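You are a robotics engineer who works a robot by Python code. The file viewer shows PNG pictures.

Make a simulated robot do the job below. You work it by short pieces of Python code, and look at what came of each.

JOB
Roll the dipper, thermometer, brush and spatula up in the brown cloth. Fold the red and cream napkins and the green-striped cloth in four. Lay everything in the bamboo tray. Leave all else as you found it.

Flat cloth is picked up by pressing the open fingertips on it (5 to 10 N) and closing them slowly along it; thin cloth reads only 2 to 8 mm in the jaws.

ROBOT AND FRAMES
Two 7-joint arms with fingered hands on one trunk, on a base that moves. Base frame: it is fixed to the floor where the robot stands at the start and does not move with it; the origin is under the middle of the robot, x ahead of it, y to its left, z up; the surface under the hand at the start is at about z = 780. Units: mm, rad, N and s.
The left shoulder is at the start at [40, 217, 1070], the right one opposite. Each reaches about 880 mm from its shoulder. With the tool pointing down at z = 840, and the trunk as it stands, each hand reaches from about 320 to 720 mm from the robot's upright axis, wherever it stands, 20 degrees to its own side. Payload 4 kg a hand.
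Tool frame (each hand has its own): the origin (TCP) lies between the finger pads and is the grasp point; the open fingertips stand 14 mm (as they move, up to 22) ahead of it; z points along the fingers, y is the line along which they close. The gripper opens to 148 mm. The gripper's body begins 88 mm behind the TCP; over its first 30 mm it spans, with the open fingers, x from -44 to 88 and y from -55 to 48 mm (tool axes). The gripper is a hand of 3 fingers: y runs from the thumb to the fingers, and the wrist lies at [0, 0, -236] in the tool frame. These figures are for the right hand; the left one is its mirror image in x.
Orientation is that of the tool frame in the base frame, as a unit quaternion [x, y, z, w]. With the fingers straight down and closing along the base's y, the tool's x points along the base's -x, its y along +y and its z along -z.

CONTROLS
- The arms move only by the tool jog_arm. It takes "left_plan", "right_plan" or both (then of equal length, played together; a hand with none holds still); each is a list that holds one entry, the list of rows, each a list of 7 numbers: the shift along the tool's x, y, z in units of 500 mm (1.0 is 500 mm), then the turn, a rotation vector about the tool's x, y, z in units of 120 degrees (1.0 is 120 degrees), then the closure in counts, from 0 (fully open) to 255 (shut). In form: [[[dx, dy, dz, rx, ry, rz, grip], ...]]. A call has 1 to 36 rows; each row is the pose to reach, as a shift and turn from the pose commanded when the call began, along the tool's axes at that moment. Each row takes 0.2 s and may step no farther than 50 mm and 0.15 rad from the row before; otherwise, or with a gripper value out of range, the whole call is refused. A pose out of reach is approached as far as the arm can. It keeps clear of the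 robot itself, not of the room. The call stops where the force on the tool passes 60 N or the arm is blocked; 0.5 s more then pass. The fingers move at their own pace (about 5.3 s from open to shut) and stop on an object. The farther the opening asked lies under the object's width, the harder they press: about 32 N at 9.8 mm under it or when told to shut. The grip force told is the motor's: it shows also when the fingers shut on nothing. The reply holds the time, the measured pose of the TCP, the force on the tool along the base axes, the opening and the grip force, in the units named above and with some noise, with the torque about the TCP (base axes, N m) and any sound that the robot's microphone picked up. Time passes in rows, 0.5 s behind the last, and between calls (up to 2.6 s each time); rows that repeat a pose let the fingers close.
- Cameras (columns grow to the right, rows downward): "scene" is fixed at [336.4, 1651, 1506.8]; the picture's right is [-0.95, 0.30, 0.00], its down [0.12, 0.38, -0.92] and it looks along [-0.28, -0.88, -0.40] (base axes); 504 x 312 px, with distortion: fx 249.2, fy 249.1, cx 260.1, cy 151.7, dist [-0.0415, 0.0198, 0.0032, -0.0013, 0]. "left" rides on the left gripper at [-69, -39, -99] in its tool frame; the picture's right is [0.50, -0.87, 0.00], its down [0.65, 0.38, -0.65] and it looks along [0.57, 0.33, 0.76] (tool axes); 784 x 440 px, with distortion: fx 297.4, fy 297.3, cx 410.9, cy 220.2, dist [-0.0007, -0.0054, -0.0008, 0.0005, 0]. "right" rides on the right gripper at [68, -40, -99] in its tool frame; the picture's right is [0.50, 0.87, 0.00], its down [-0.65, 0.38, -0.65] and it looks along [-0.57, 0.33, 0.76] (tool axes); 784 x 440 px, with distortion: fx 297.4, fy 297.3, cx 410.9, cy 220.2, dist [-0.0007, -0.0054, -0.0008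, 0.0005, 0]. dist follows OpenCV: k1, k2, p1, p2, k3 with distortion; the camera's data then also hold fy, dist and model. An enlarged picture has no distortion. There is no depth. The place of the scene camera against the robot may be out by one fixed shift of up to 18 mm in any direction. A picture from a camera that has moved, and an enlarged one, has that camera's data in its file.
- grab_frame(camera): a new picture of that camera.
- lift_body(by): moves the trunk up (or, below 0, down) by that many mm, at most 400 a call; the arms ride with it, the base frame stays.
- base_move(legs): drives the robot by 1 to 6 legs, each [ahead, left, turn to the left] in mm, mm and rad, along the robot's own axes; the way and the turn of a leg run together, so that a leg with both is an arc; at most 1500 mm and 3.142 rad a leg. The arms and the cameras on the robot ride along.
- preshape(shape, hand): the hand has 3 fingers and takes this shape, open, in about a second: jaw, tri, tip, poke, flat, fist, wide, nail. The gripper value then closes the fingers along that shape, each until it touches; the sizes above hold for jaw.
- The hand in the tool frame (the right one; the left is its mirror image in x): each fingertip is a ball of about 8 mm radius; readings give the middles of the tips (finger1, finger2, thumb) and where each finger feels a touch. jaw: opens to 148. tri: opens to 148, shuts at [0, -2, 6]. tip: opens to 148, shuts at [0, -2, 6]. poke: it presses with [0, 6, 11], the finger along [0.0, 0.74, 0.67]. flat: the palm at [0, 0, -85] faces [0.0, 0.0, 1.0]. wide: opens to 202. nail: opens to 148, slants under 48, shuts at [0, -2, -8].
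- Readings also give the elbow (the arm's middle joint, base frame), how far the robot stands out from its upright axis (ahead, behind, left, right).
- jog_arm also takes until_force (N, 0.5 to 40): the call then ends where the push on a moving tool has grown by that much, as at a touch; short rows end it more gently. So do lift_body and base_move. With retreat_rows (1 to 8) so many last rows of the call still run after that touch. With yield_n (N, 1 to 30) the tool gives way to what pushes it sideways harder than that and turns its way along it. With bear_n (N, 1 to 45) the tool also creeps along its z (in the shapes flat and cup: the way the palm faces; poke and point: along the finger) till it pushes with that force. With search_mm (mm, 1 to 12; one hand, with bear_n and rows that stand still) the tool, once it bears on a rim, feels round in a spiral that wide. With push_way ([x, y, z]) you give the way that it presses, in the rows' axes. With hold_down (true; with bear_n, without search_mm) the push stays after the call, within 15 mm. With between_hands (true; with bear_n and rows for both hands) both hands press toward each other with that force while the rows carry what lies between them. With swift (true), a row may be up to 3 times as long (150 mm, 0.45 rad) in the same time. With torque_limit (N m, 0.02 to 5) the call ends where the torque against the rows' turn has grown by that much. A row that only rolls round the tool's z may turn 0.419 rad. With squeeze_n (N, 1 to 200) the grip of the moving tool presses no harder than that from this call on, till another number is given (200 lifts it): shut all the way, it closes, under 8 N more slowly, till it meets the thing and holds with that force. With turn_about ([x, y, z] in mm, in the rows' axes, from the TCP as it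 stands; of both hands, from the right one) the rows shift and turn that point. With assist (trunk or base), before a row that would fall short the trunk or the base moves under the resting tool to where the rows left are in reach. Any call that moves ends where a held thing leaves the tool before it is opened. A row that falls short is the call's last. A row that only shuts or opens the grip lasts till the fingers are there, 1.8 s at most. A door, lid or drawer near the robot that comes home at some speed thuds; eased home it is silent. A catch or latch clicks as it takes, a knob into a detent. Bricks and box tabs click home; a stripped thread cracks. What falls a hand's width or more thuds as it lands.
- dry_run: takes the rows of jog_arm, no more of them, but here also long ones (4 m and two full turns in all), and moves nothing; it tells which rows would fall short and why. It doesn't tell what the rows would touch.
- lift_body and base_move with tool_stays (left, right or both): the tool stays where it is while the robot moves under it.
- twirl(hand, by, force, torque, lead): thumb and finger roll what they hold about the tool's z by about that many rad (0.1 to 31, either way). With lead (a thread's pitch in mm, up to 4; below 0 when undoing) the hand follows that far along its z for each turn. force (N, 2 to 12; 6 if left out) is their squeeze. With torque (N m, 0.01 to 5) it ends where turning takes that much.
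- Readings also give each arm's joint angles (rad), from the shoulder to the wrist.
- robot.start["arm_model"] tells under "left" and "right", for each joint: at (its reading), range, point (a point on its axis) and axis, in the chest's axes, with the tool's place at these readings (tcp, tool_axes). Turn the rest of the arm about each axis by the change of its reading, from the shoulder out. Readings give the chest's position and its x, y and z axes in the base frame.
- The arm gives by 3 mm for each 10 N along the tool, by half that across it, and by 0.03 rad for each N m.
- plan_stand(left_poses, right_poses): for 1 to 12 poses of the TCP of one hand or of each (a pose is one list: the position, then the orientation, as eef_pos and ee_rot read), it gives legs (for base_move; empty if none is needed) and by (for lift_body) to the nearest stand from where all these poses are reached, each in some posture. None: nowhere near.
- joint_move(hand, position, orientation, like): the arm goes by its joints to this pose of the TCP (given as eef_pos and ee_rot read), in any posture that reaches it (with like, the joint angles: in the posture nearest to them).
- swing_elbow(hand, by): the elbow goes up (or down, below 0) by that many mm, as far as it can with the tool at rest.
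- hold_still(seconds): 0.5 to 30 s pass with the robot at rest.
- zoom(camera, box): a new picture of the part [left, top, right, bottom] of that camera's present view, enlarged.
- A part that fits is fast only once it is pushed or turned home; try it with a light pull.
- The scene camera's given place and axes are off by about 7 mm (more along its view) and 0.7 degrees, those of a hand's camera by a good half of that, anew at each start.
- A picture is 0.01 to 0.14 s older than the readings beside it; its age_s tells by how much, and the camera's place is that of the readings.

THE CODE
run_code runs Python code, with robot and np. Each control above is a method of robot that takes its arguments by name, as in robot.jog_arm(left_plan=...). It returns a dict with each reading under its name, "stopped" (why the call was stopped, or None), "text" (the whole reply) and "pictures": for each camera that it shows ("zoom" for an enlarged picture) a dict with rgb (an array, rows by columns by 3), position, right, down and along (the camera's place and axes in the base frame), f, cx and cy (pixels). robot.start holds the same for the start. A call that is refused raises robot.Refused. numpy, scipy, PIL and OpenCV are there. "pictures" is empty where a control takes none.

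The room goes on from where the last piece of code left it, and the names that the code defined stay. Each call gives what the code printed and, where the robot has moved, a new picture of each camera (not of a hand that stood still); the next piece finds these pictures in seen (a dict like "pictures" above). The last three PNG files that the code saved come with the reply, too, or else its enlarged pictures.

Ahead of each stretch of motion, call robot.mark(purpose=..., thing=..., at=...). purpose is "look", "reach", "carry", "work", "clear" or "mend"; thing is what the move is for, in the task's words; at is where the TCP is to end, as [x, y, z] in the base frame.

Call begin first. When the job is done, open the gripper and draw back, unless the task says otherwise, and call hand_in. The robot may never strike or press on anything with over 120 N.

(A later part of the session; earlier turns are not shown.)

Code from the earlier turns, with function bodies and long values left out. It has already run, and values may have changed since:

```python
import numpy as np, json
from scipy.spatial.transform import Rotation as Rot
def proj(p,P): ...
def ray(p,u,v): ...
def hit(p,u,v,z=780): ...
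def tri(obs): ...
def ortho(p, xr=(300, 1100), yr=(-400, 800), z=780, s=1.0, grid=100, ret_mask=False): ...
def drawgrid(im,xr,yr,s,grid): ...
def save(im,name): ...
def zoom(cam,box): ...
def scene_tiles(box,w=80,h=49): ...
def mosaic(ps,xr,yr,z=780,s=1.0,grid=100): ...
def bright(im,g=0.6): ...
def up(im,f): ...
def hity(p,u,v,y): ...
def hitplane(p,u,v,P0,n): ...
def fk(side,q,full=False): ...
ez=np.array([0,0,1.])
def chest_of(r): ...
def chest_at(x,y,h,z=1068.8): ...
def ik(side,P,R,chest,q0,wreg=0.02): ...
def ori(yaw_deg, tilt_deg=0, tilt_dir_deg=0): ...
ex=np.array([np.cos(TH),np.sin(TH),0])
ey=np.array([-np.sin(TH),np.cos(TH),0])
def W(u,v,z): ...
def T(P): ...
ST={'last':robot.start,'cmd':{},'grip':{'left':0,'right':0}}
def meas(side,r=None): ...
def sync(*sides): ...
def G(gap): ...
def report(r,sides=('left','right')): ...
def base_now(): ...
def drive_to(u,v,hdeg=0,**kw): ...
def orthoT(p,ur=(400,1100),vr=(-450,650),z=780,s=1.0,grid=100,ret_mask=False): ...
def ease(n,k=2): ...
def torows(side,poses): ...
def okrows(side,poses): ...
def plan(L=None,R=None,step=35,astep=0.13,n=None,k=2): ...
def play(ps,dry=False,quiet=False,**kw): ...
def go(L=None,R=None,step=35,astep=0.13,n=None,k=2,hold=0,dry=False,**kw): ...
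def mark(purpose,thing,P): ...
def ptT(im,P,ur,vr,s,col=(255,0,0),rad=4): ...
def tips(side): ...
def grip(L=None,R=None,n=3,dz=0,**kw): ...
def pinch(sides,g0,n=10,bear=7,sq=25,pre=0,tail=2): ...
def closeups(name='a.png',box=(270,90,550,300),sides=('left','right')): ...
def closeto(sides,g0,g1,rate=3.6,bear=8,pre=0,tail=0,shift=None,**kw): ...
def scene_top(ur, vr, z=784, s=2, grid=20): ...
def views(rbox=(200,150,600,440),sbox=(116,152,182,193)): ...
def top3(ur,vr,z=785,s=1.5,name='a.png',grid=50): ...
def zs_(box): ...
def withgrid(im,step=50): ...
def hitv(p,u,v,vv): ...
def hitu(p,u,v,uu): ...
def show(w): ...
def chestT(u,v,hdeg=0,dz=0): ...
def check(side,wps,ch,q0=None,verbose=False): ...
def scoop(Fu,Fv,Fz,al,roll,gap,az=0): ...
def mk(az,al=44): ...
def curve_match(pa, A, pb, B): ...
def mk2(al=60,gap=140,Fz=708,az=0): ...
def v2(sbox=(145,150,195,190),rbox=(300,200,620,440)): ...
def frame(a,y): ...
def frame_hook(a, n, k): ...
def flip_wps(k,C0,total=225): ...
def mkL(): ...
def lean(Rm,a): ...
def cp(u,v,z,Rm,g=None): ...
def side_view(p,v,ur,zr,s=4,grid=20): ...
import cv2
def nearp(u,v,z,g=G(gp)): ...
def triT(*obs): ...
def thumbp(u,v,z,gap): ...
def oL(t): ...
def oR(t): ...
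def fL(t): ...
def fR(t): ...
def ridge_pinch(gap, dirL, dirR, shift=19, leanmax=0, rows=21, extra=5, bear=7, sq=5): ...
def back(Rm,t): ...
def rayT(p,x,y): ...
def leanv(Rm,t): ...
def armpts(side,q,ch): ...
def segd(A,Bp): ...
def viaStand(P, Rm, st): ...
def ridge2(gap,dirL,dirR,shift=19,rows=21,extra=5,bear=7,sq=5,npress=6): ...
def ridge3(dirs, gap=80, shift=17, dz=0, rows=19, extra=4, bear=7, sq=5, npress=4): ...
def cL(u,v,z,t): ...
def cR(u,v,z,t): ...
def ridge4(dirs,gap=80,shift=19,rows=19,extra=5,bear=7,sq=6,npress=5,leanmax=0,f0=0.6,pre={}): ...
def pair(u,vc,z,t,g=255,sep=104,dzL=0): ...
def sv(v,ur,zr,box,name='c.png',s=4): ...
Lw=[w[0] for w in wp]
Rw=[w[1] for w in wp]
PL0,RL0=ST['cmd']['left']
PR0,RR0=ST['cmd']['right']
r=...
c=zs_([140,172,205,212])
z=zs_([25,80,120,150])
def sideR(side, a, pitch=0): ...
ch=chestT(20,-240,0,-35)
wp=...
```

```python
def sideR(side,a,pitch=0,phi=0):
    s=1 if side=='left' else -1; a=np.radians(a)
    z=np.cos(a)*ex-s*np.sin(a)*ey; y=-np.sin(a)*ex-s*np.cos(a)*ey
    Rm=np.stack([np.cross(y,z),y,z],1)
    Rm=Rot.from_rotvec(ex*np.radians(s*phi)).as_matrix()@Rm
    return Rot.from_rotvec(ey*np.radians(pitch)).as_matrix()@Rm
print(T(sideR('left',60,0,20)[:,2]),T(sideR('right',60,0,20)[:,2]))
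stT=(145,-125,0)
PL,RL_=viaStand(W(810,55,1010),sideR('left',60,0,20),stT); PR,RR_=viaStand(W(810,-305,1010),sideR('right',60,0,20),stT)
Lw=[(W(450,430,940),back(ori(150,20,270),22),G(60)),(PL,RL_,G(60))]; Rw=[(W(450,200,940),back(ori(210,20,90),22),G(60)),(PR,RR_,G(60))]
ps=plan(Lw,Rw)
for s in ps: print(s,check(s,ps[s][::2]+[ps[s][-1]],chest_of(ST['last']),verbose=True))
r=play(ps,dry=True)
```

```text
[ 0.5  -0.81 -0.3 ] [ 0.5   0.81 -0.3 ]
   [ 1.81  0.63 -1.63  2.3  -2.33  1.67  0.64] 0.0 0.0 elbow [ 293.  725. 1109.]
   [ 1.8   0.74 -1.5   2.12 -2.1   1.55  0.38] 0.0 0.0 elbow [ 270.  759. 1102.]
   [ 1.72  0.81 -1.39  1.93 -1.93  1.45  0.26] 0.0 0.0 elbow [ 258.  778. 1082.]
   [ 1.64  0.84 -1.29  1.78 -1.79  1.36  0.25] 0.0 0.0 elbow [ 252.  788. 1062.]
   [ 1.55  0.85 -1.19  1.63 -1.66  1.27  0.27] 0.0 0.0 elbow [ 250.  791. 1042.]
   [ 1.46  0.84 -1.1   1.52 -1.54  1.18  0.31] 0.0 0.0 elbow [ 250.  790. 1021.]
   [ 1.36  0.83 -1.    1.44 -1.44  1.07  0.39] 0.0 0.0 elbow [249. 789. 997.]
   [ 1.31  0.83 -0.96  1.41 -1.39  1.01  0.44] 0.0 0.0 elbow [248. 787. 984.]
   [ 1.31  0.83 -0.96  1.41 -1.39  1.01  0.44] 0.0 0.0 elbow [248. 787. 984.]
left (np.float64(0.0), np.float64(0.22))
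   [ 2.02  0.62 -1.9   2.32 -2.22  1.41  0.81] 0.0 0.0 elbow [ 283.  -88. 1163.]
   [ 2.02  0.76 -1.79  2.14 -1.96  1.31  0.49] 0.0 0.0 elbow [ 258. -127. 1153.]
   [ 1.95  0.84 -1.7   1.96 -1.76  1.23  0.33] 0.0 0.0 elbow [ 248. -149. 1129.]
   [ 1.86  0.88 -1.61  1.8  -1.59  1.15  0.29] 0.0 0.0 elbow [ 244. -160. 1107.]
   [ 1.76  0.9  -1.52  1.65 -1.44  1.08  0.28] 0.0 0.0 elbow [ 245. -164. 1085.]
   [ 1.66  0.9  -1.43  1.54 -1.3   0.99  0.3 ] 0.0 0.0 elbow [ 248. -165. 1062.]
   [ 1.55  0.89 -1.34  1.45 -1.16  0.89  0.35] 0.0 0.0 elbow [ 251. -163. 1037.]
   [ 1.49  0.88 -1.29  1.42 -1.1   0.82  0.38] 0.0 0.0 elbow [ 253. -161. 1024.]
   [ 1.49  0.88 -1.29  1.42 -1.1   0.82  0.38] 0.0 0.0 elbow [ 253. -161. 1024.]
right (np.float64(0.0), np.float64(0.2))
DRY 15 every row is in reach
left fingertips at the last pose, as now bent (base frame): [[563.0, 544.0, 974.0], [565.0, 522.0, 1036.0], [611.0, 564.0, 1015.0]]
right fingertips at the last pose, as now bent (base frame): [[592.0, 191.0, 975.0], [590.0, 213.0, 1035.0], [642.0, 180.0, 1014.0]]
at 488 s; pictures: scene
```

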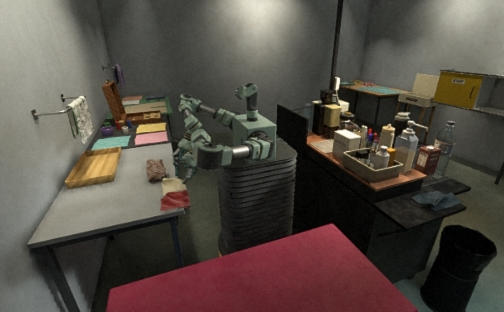

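```python
mark('reach','green-striped cloth',W(915,-10,1008))
r=play(ps)
r=drive_to(*stT)
pl=robot.grab_frame(camera='left')['pictures']['left'];pr=robot.grab_frame(camera='right')['pictures']['right']
def front_view(p,u,vr,zr,s=2,grid=50):
    vs=np.arange(vr[1],vr[0],-1/s); zs=np.arange(zr[1],zr[0],-1/s); V,Z=np.meshgrid(vs,zs)
    P=u*ex+V[...,None]*ey+Z[...,None]*ez-np.array(p['position'])
    d=P@np.array(p['along']); x=(P@np.array(p['right']))/d*p['f']+p['cx']; y=(P@np.array(p['down']))/d*p['f']+p['cy']
    x[d<=0]=-9
    im=cv2.remap(p['rgb'],x.astype(np.float32),y.astype(np.float32),cv2.INTER_CUBIC); im=np.ascontiguousarray(im)
    ov=im.copy()
    for v in range(int(np.ceil(vr[0]/grid))*grid,vr[1]+1,grid):
        X=int((vr[1]-v)*s); cv2.line(ov,(X,0),(X,im.shape[0]),(0,255,255),1); cv2.putText(im,str(v),(X+2,12),0,0.4,(255,255,0),1); cv2.putText(ov,str(v),(X+2,12),0,0.4,(255,255,0),1)
    for z in range(int(np.ceil(zr[0]/grid))*grid,zr[1]+1,grid):
        Y=int((zr[1]-z)*s); cv2.line(ov,(0,Y),(im.shape[1],Y),(0,255,255),1); cv2.putText(im,str(z),(2,Y-2),0,0.4,(255,255,0),1); cv2.putText(ov,str(z),(2,Y-2),0,0.4,(255,255,0),1)
    return cv2.addWeighted(im,0.65,ov,0.35,0)
save(bright(np.hstack([front_view(pl,912,(-350,120),(900,1260)),front_view(pr,912,(-350,120),(900,1260))]),0.75),'a.png')
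```

```text
t 491.4 stopped: None
  left uvz [ 614.2  506.4 1009.7] zdir [ 0.51 -0.81 -0.3 ] yaw 209.0 F [-1.5, 4.2, -0.6] gap 59.4 gf 0.1 q [ 1.32  0.84 -0.97  1.44 -1.38  0.99  0.45]
  right uvz [ 618.1  145.4 1009.2] zdir [ 0.5   0.82 -0.3 ] yaw 151.9 F [-1.9, 1.2, -0.8] gap 58.5 gf 0.0 q [ 1.52  0.9  -1.33  1.45 -1.07  0.79  0.39]
   left joints allow a turn about the tool's z of: [3.316, -2.618] | right joints allow a turn about the tool's z of: [3.665, -3.491]
base uv [ 148.8 -123.1] head 0.36
t 494.4 stopped: None
  left uvz [ 809.6   63.9 1010.2] zdir [ 0.5  -0.81 -0.29] yaw 208.6 F [-0.9, 4.3, -0.8] gap 59.4 gf 0.1 q [ 1.32  0.85 -0.97  1.44 -1.38  0.99  0.45]
  right uvz [ 810.5 -297.3 1010.6] zdir [ 0.5   0.81 -0.3 ] yaw 151.5 F [-2.5, 1.5, 0.4] gap 58.5 gf 0.0 q [ 1.52  0.9  -1.33  1.46 -1.07  0.79  0.4 ]
at 494 s; pictures: scene, right, left, a.png
```

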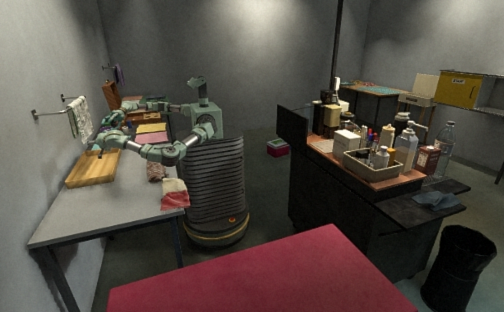

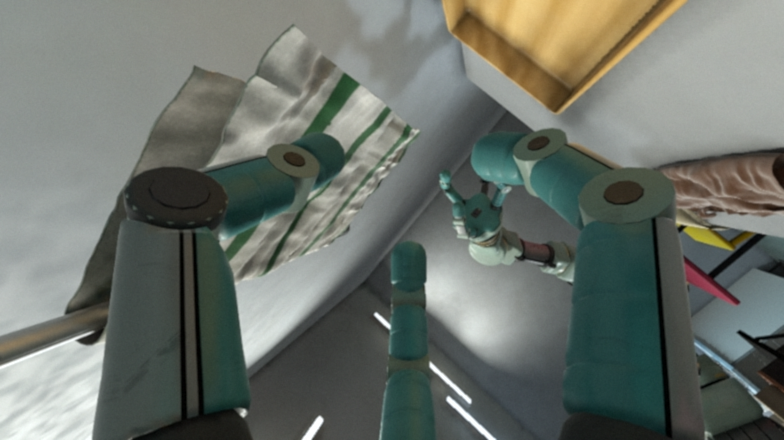

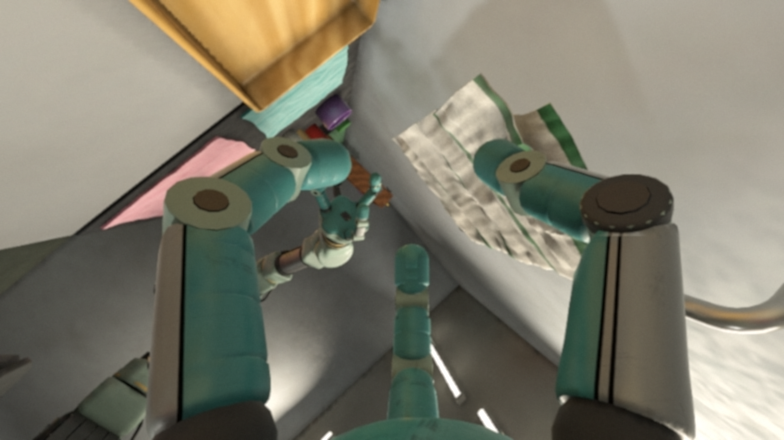

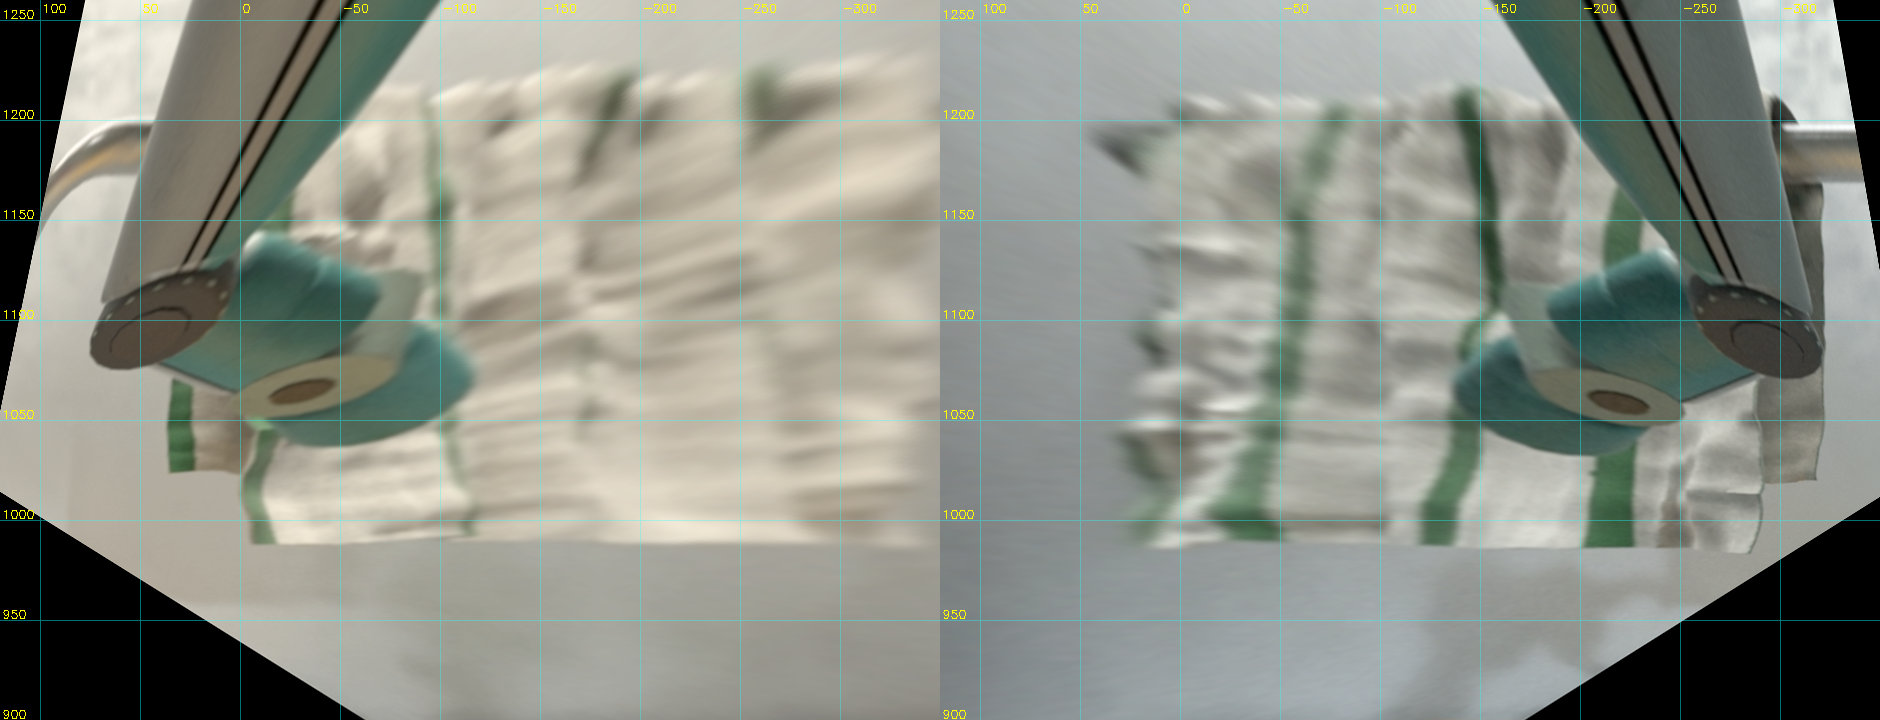

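```python
a=zoom('left',[380,50,620,250]); b=zoom('right',[170,10,450,240]); c=zs_([60,90,100,145])
print(a['rgb'].shape,b['rgb'].shape,c['rgb'].shape)
save(bright(a['rgb'],0.8),'a.png'); save(bright(b['rgb'],0.8),'b.png'); save(bright(c['rgb'],0.7),'c.png')
print(triT((pl,479,73),(pr,420,130)),triT((pl,393,139),(pr,293,24)))
```

```text
(443, 784, 3) (443, 784, 3) (313, 504, 3)
(array([907.6,  -0.1, 986.5]), [np.float64(0.835550472179077), np.float64(0.8355504721788125)]) (array([ 903.4, -294.7,  986. ]), [np.float64(2.644969109152593), np.float64(2.644969109152464)])
at 494 s; pictures: a.png, b.png, c.png
```

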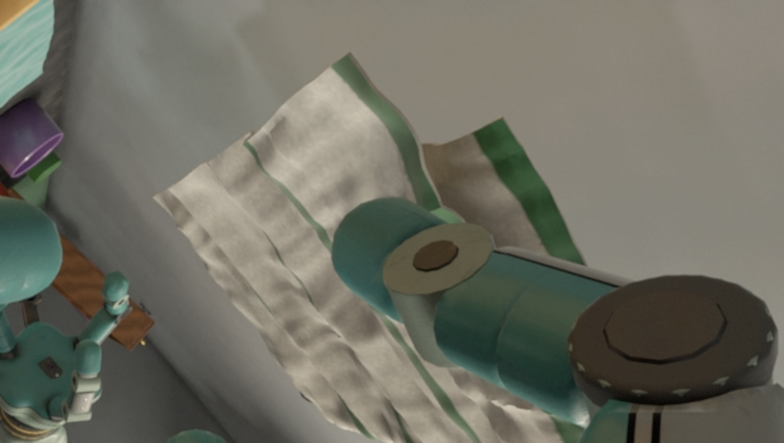

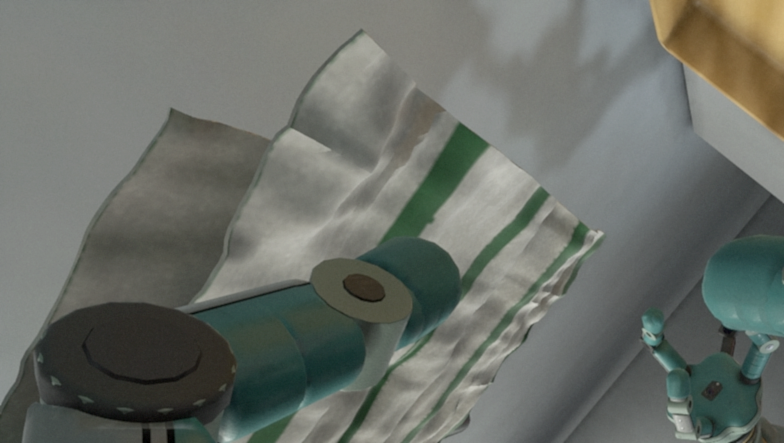

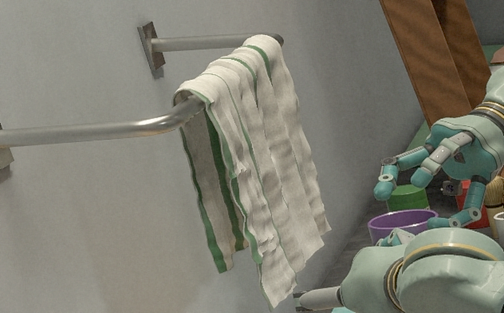

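```python
print('FL',triT((a,350,52),(b,605,233)),triT((a,350,52),(c,274,309)))
print('FR',triT((a,153,198),(b,362,29)),triT((b,362,29),(c,330,231)))
print('BL',triT((a,502,117),(c,218,273)))
for uu in (925,935,945): print('BR',uu,T(hitu(b,171,107,uu)).round(0) if np.abs(hitu(b,171,107,uu)[0]-uu)>1e-3 else hitu(b,171,107,uu).round(0))
# side edges just above the corners
for nm,p,pts,vv in(('L',a,[(365,80),(395,110),(415,135),(427,170),(445,205)],0),('R',b,[(335,52),(305,88),(288,127),(255,175),(225,240),(195,300)],-296)):
    for x,y in pts:
        o,d=rayT(p,x,y); t=(vv-o[1])/d[1]; t2=(905-o[0])/d[0]; print(nm,(o+t*d).round(0),(o+t2*d).round(0))
print(T(a['position']),T(b['position']))
```

```text
FL (array([907.5,   2.1, 987. ]), [np.float64(1.2741758876421323), np.float64(1.2741758876421172)]) (array([901.6,  11.8, 987.9]), [np.float64(0.02990407055713033), np.float64(0.029904070557351135)])
FR (array([ 902.3, -295.7,  985.7]), [np.float64(2.5026973735345717), np.float64(2.502697373534642)]) (array([ 908.5, -287.8,  981.9]), [np.float64(1.4511213849760793), np.float64(1.4511213849758646)])
BL (array([ 939.3,    3.8, 1031.3]), [np.float64(2.3519912095007554), np.float64(2.351991209500901)])
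BR 925 [ 925. -307. 1024.]
BR 935 [ 935. -298. 1027.]
BR 945 [ 945. -290. 1030.]
L [908.   0. 997.] [905.   5. 997.]
L [ 911.    0. 1010.] [ 905.    9. 1008.]
L [ 912.    0. 1020.] [ 905.   11. 1017.]
L [ 909.    0. 1030.] [ 905.    7. 1029.]
L [ 908.    0. 1043.] [ 905.    5. 1041.]
R [ 905. -296.  991.] [ 905. -296.  991.]
R [ 907. -296. 1002.] [ 905. -299. 1002.]
R [ 906. -296. 1012.] [ 905. -297. 1012.]
R [ 908. -296. 1027.] [ 905. -299. 1026.]
R [ 906. -296. 1045.] [ 905. -297. 1045.]
R [ 905. -296. 1064.] [ 905. -296. 1064.]
[794.06 186.58 982.1 ] [ 794.8  -420.28  982.6 ]
at 494 s; pictures: none, as the robot has not moved
```

```python
RtL=sideR('left',60,0,20); RtR=sideR('right',60,0,20)
Lw=[cp(870,55,1006,RtL,G(50)),cp(903,28,1005,RtL,G(46)),cp(904,-22,1005,RtL,G(46))]
Rw=[cp(870,-335,1005,RtR,G(50)),cp(901,-320,1004,RtR,G(46)),cp(902,-270,1004,RtR,G(46))]
r=go(L=Lw,R=Rw,dry=True,step=18)
if 'every row is in reach' in r['text']:
    mark('reach','green-striped cloth',Lw[-1][0])
    r=go(L=Lw,R=Rw,step=18)
    for s in('left','right'): print(s,[T(t).round(0) for t in tips(s)])
    c=zs_([60,100,100,145]); save(bright(cv2.resize(c['rgb'],None,fx=2,fy=2,interpolation=cv2.INTER_CUBIC),0.7),'c.png')
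```

```text
DRY 11 every row is in reach
left fingertips at the last pose, as now bent (base frame): [[887.0, 41.0, 970.0], [889.0, 19.0, 1032.0], [936.0, 60.0, 1011.0]]
right fingertips at the last pose, as now bent (base frame): [[903.0, -209.0, 970.0], [902.0, -188.0, 1030.0], [953.0, -221.0, 1010.0]]
t 497.8 stopped: None
  left uvz [ 902.3  -18.9 1006.4] zdir [ 0.5  -0.81 -0.3 ] yaw 208.5 F [-1.4, 4.9, -0.9] gap 46.2 gf 0.0 q [ 1.43  0.5  -1.02  0.97 -1.4   1.03  0.28]
  right uvz [ 899.8 -275.4 1005.5] zdir [ 0.5   0.81 -0.3 ] yaw 151.5 F [-1.8, 1.2, -0.2] gap 44.5 gf 0.0 q [ 1.53  0.61 -1.29  0.94 -1.05  1.    0.11]
   left joints allow a turn about the tool's z of: [3.142, -2.793] | right joints allow a turn about the tool's z of: [3.491, -3.142]
left [array([892., -22., 977.]), array([ 891.,  -41., 1028.]), array([ 931.,   -8., 1010.])]
right [array([ 889., -272.,  976.]), array([ 888., -254., 1026.]), array([ 929., -285., 1009.])]
at 498 s; pictures: scene, right, left, c.png
```

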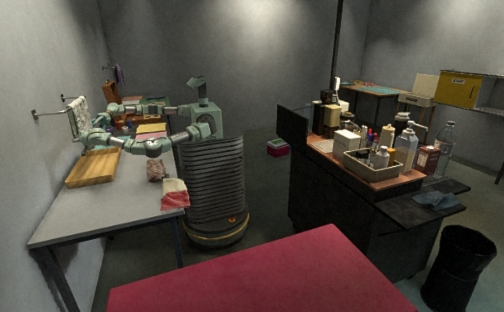

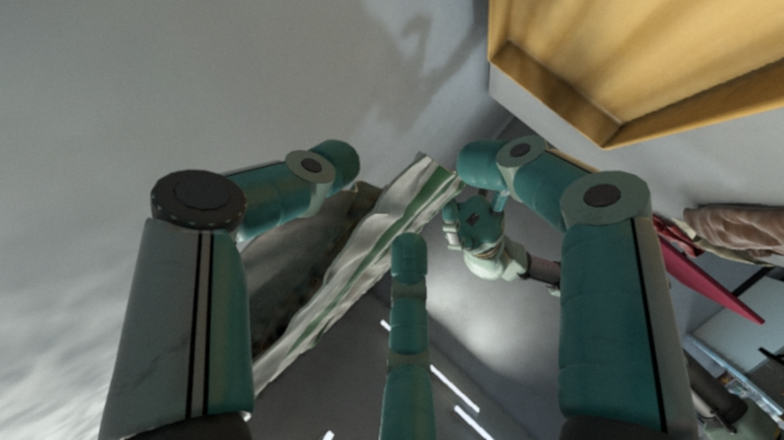

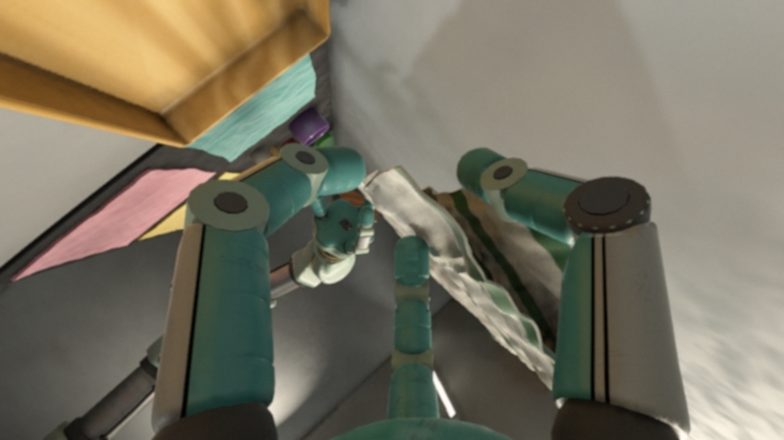

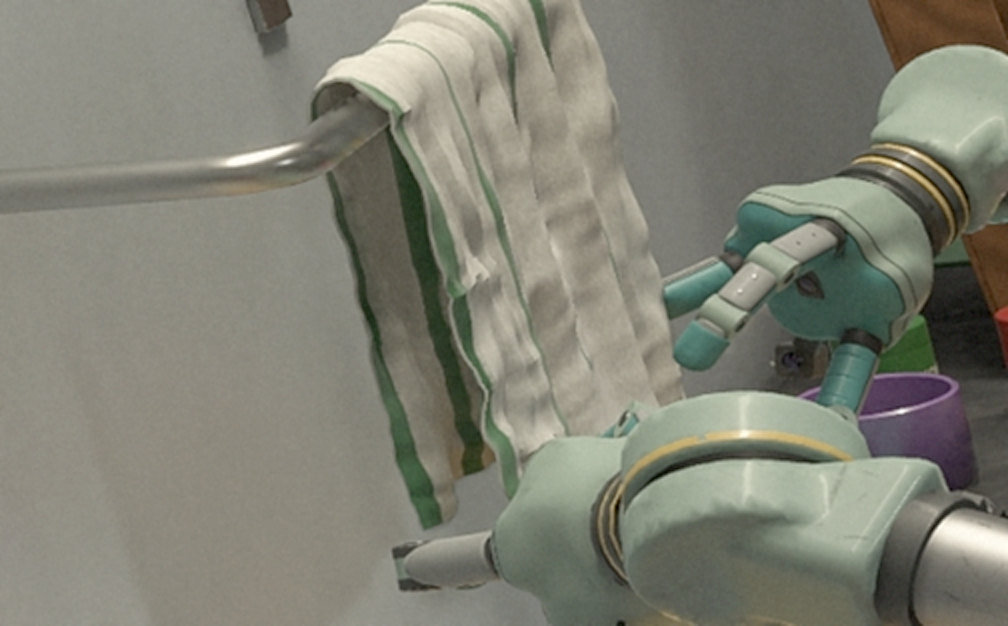

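```python
r=grip(L=255,R=255,n=3,squeeze_n=12)
for s in('left','right'): print(s,[T(t).round(0) for t in tips(s)])
a=zoom('left',[280,90,560,310]); b=zoom('right',[270,90,550,310])
save(bright(np.hstack([a['rgb'],b['rgb']]),0.7),'b.png')
```

```text
t 501.3 stopped: None
  left uvz [ 902.2  -18.8 1006.4] zdir [ 0.5  -0.81 -0.29] yaw 208.7 F [-1.5, 5.2, -0.7] gap 0.0 gf 11.8 q [ 1.43  0.5  -1.02  0.97 -1.4   1.03  0.28]
  right uvz [ 899.7 -275.5 1005.5] zdir [ 0.5   0.81 -0.3 ] yaw 151.5 F [-1.8, 1.2, -0.3] gap 0.0 gf 12.2 q [ 1.53  0.61 -1.29  0.94 -1.05  1.    0.11]
   left_mean force: [-1.57, 4.78, -0.89] | right_mean force: [-1.78, 1.24, -0.35] | left joints allow a turn about the tool's z of: [3.142, -2.793] | right joints allow a turn about the tool's z of: [3.491, -3.142]
left [array([901., -26., 998.]), array([ 902.,  -28., 1008.]), array([ 915.,  -21., 1006.])]
right [array([ 897., -268.,  999.]), array([ 899., -265., 1009.]), array([ 910., -273., 1005.])]
at 501 s; pictures: scene, right, left, b.png
```

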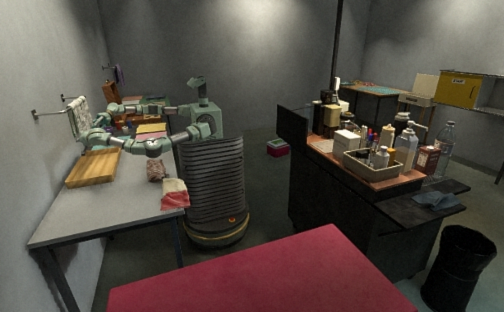

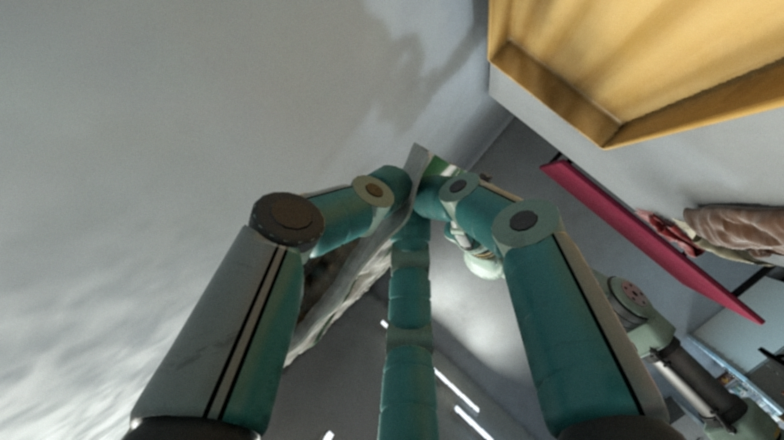

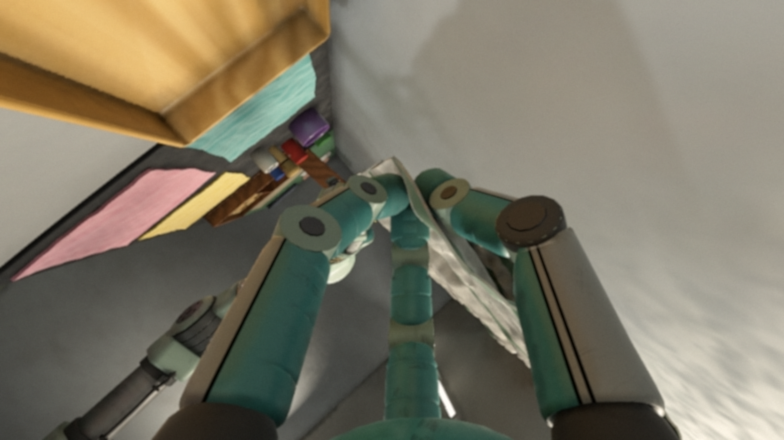

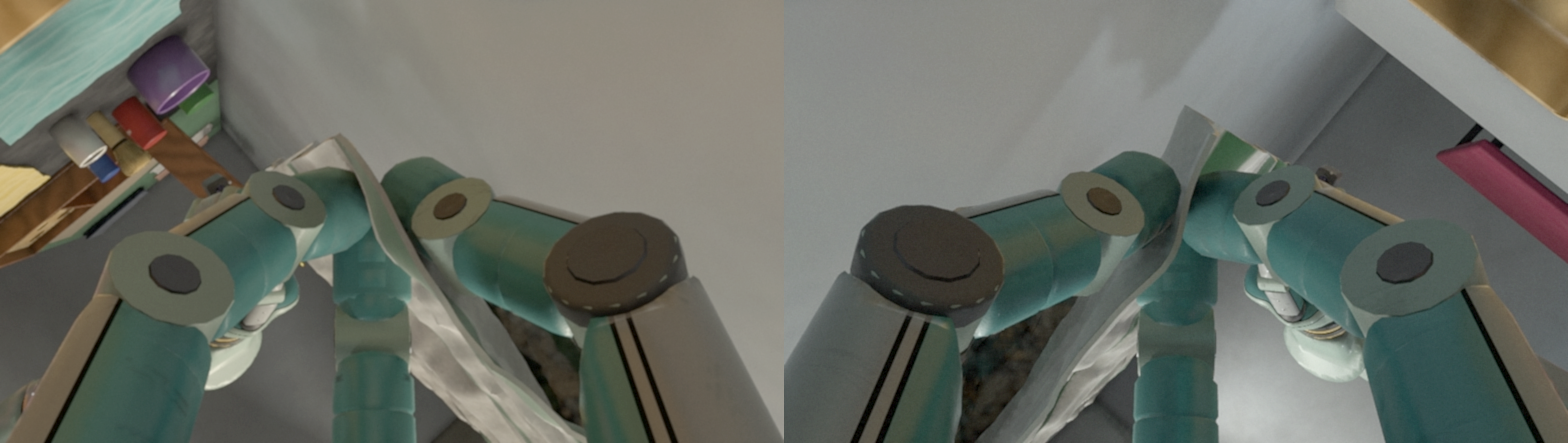

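```python
def tw(u,vc,z,a,pitch,phi=0,sep=248,g=255):
    return cp(u,vc+sep/2,z,sideR('left',a,pitch,phi),g),cp(u,vc-sep/2,z,sideR('right',a,pitch,phi),g)
wp=[tw(820,-146,1020,60,25,17),tw(735,-146,1095,60,55,12),tw(665,-146,1190,60,78,6),tw(595,-146,1260,58,88,0),tw(510,-146,1285,56,90,0)]
Lw=[w[0] for w in wp]; Rw=[w[1] for w in wp]
ps=plan(Lw,Rw,step=26,astep=0.11)
for s in ps: print(s,check(s,ps[s][::2]+[ps[s][-1]],chest_of(ST['last']),verbose=s=='right'))
r=play(ps,dry=True)
if 'every row is in reach' in r['text']:
    mark('carry','green-striped cloth',Lw[-1][0])
    r=play(ps)
    c=zs_([40,60,220,200]); save(bright(cv2.resize(c['rgb'],None,fx=2.5,fy=2.5,interpolation=cv2.INTER_CUBIC),0.7),'c.png')
```

```text
left (np.float64(0.0), np.float64(0.71))
   [ 1.54  0.61 -1.3   0.94 -1.05  1.01  0.15] 0.0 0.0 elbow [ 507. -525. 1033.]
   [ 1.6   0.68 -1.38  1.09 -1.07  1.04  0.39] 0.0 0.0 elbow [ 493. -547. 1048.]
   [ 1.67  0.74 -1.45  1.18 -1.08  1.13  0.62] 0.0 0.0 elbow [ 480. -563. 1068.]
   [ 1.76  0.77 -1.49  1.25 -1.07  1.23  0.83] 0.0 0.0 elbow [ 469. -572. 1090.]
   [ 1.86  0.78 -1.53  1.25 -1.05  1.38  1.01] 0.0 0.0 elbow [ 460. -575. 1116.]
   [ 1.95  0.78 -1.56  1.25 -1.03  1.5   1.18] 0.0 0.0 elbow [ 452. -576. 1139.]
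   [ 2.04  0.78 -1.57  1.24 -1.    1.61  1.35] 0.0 0.0 elbow [ 442. -574. 1163.]
   [ 2.13  0.77 -1.59  1.23 -0.97  1.7   1.53] 0.0 0.0 elbow [ 431. -574. 1184.]
   [ 2.24  0.79 -1.59  1.26 -0.97  1.74  1.7 ] 0.0 0.0 elbow [ 412. -577. 1207.]
   [ 2.33  0.81 -1.59  1.32 -0.95  1.75  1.87] 0.0 0.0 elbow [ 390. -585. 1222.]
   [ 2.41  0.86 -1.57  1.42 -0.93  1.76  1.98] 0.0 0.0 elbow [ 367. -596. 1229.]
   [ 2.44  0.89 -1.56  1.49 -0.92  1.75  2.05] 0.0 0.0 elbow [ 355. -604. 1230.]
   [ 2.44  0.89 -1.56  1.49 -0.92  1.75  2.05] 0.0 0.0 elbow [ 355. -604. 1230.]
right (np.float64(0.0), np.float64(0.52))
DRY 23 every row is in reach
left fingertips at the last pose, as now bent (base frame): [[506.0, 7.0, 1288.0], [516.0, 9.0, 1287.0], [510.0, 16.0, 1275.0]]
right fingertips at the last pose, as now bent (base frame): [[524.0, -231.0, 1290.0], [535.0, -230.0, 1288.0], [529.0, -238.0, 1278.0]]
t 506.6 stopped: None
  left uvz [ 510.   -19.3 1288.1] zdir [ 0.   -0.83 -0.56] yaw 269.6 F [-2.2, 4.1, 0.1] gap 0.0 gf 11.8 q [ 2.18  0.76 -1.12  1.54 -1.17  1.77  2.31]
  right uvz [ 509.9 -276.3 1288.3] zdir [ 0.    0.83 -0.56] yaw 89.9 F [-1.0, 1.9, -1.0] gap 0.0 gf 12.3 q [ 2.45  0.89 -1.56  1.49 -0.92  1.75  2.06]
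   left joints allow a turn about the tool's z of: [5.236, -0.698] | right joints allow a turn about the tool's z of: [1.396, -5.236]
at 507 s; pictures: scene, right, left, c.png
```

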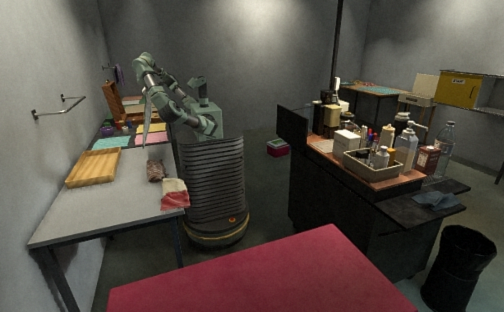

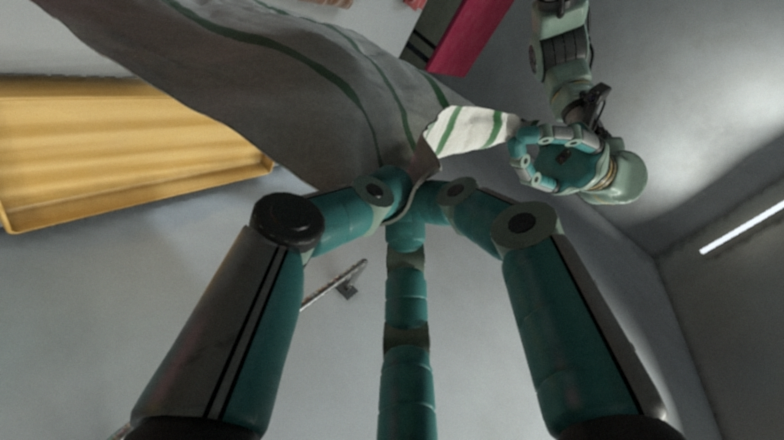

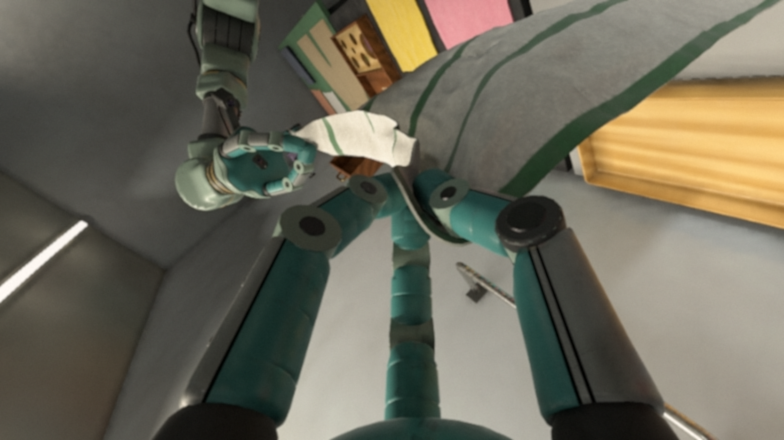

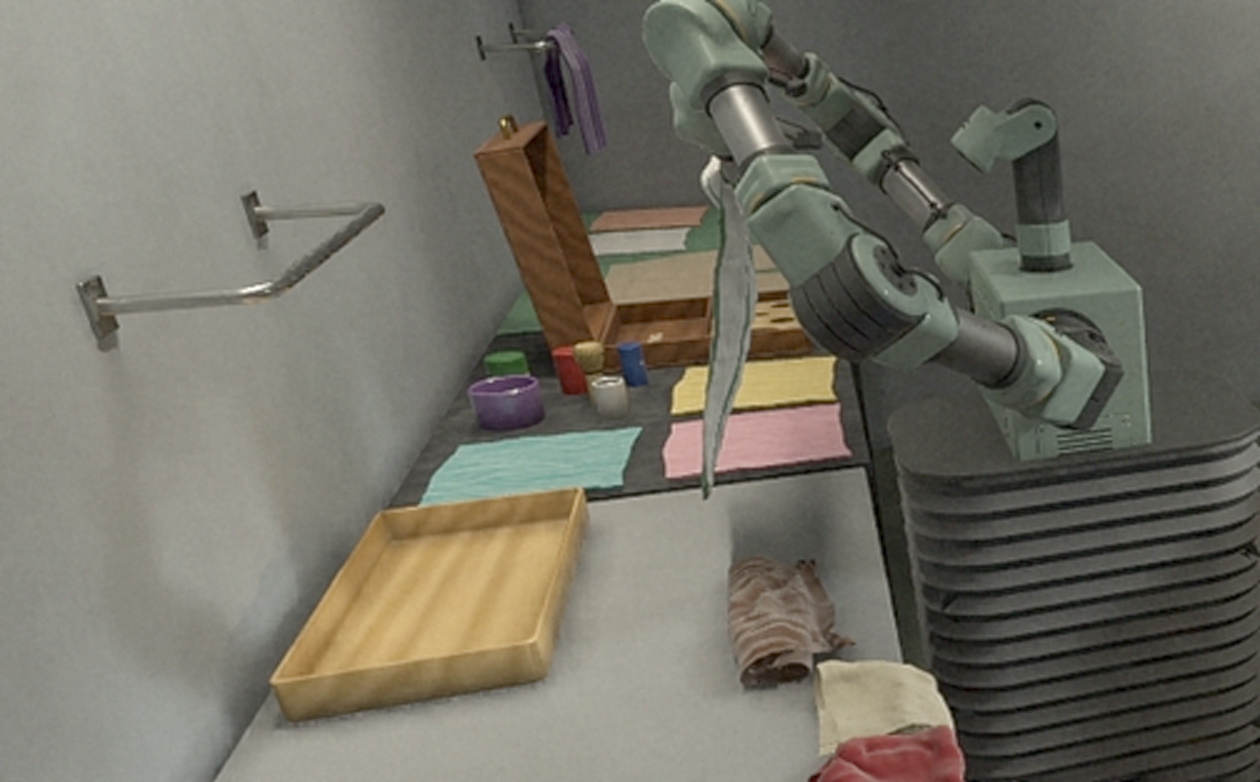

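```python
mark('carry','green-striped cloth',W(360,-112,1130))
r=drive_to(40,-270,0)
wp=[tw(362,-255,1230,52,90),tw(358,-236,1125,48,90)]
Lw=[w[0] for w in wp]; Rw=[w[1] for w in wp]
r=go(L=Lw,R=Rw,dry=True,step=25)
if 'every row is in reach' in r['text']:
    r=go(L=Lw,R=Rw,step=25)
    c=zs_([120,80,230,200]); save(bright(cv2.resize(c['rgb'],None,fx=2.5,fy=2.5,interpolation=cv2.INTER_CUBIC),0.7),'c.png')
```

```text
base uv [  39.4 -271.5] head -0.04
t 508.9 stopped: None
  left uvz [ 403.3 -167.6 1287.9] zdir [-0.01 -0.83 -0.56] yaw 269.6 F [-1.9, 4.3, -0.2] gap 0.0 gf 11.5 q [ 2.18  0.76 -1.12  1.54 -1.16  1.76  2.31]
  right uvz [ 401.2 -424.6 1288. ] zdir [ 0.01  0.83 -0.56] yaw 89.5 F [-1.7, 1.6, -0.8] gap 0.0 gf 11.9 q [ 2.45  0.89 -1.56  1.49 -0.92  1.76  2.06]
DRY 10 every row is in reach
left fingertips at the last pose, as now bent (base frame): [[360.0, -92.0, 1127.0], [370.0, -90.0, 1126.0], [365.0, -83.0, 1117.0]]
right fingertips at the last pose, as now bent (base frame): [[381.0, -330.0, 1131.0], [390.0, -331.0, 1126.0], [383.0, -338.0, 1119.0]]
t 512.2 stopped: None
  left uvz [ 357.7 -108.1 1128.7] zdir [-0.   -0.75 -0.67] yaw 270.1 F [-1.9, 3.5, 0.4] gap 0.0 gf 12.6 q [ 1.96  1.11 -1.11  2.05 -1.15  1.64  2.32]
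  right uvz [ 358.2 -364.5 1129.2] zdir [-0.    0.75 -0.67] yaw 89.8 F [-0.9, 1.3, 0.5] gap 0.0 gf 11.8 q [ 2.35  0.99 -1.62  2.11 -0.92  1.26  2.39]
   left joints allow a turn about the tool's z of: [5.411, -0.698] | right joints allow a turn about the tool's z of: [1.222, -5.585]
at 512 s; pictures: scene, right, left, c.png
```

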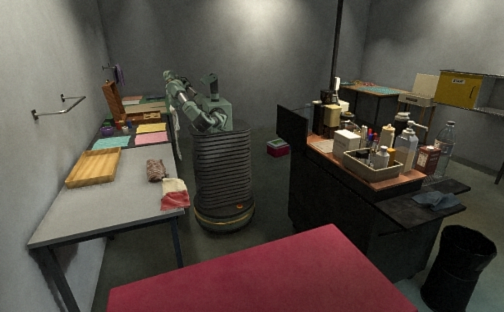

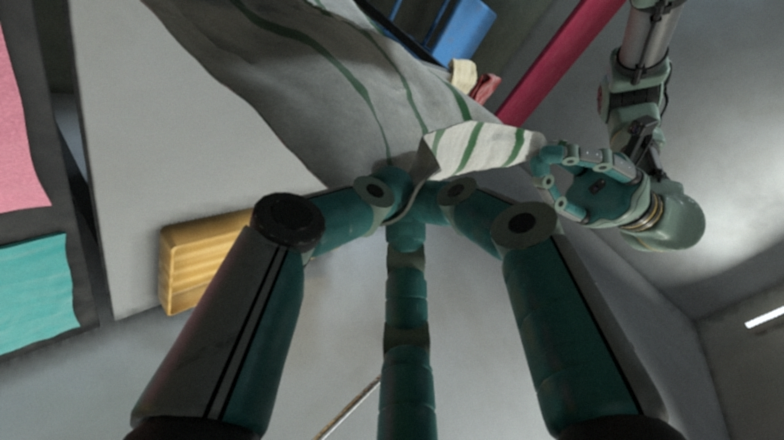

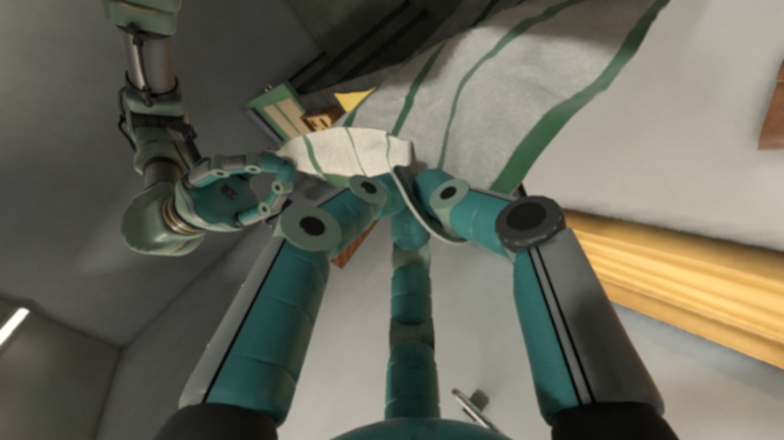

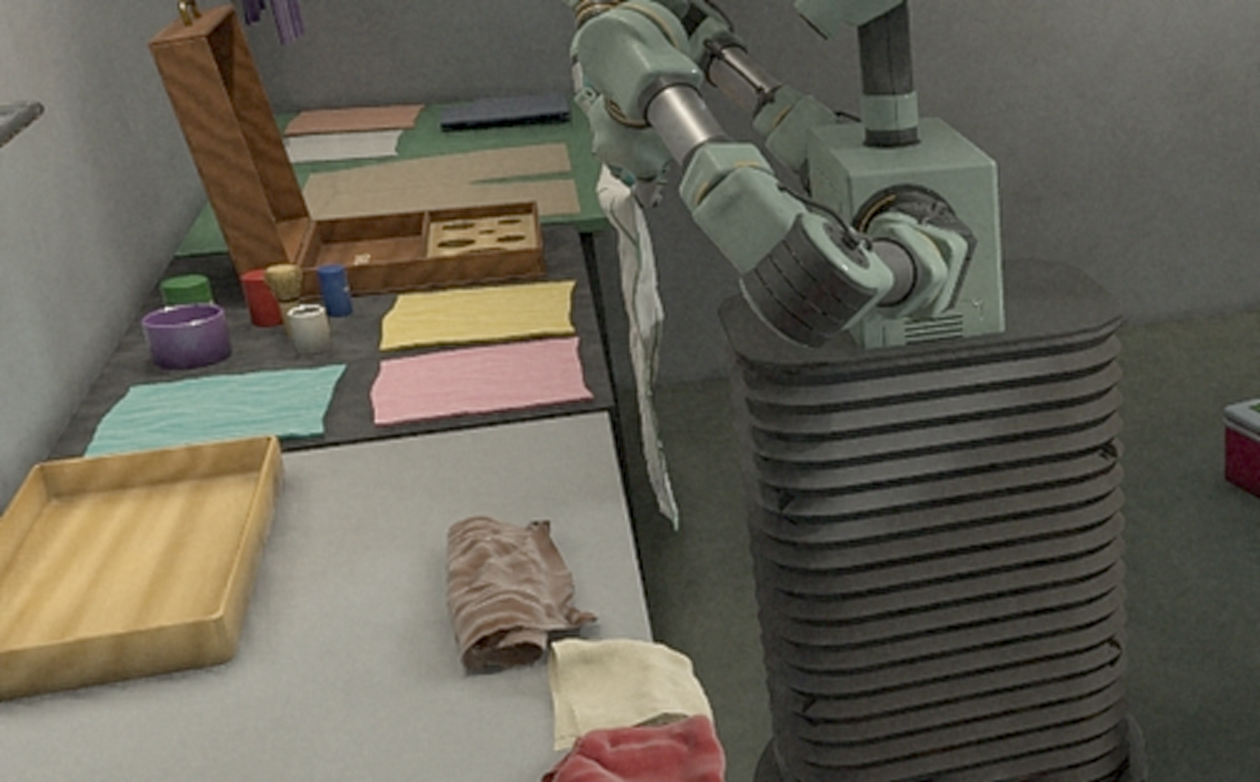

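```python
wp=[tw(480,-236,1097,46,90),tw(580,-236,1068,45,88),tw(648,-236,1045,45,84)]
Lw=[w[0] for w in wp]; Rw=[w[1] for w in wp]
r=go(L=Lw,R=Rw,dry=True,step=22)
if 'every row is in reach' in r['text']:
    mark('work','green-striped cloth',Lw[-1][0])
    r=go(L=Lw,R=Rw,step=22)
    c=zs_([110,100,200,185]); save(bright(cv2.resize(c['rgb'],None,fx=2.5,fy=2.5,interpolation=cv2.INTER_CUBIC),0.7),'c.png')
    top3((350,800),(-480,20),783,1.2,'a.png')
```

```text
DRY 16 every row is in reach
left fingertips at the last pose, as now bent (base frame): [[650.0, -73.0, 1047.0], [660.0, -69.0, 1047.0], [655.0, -61.0, 1038.0]]
right fingertips at the last pose, as now bent (base frame): [[670.0, -310.0, 1050.0], [680.0, -310.0, 1047.0], [673.0, -318.0, 1039.0]]
t 516.9 stopped: None
  left uvz [ 648.  -108.5 1049. ] zdir [ 0.07 -0.71 -0.7 ] yaw 263.8 F [-2.1, 3.3, -0.2] gap 0.0 gf 12.2 q [ 1.82  0.65 -1.4   1.08 -1.45  1.78  1.52]
  right uvz [ 647.9 -365.  1049. ] zdir [ 0.07  0.71 -0.7 ] yaw 95.7 F [-1.4, 2.5, 0.1] gap 0.0 gf 12.0 q [ 1.97  0.55 -1.73  1.13 -1.1   1.5   1.62]
   left joints allow a turn about the tool's z of: [4.363, -1.571] | right joints allow a turn about the tool's z of: [1.745, -4.538]
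at 518 s; pictures: scene, right, left, c.png, a.png
```

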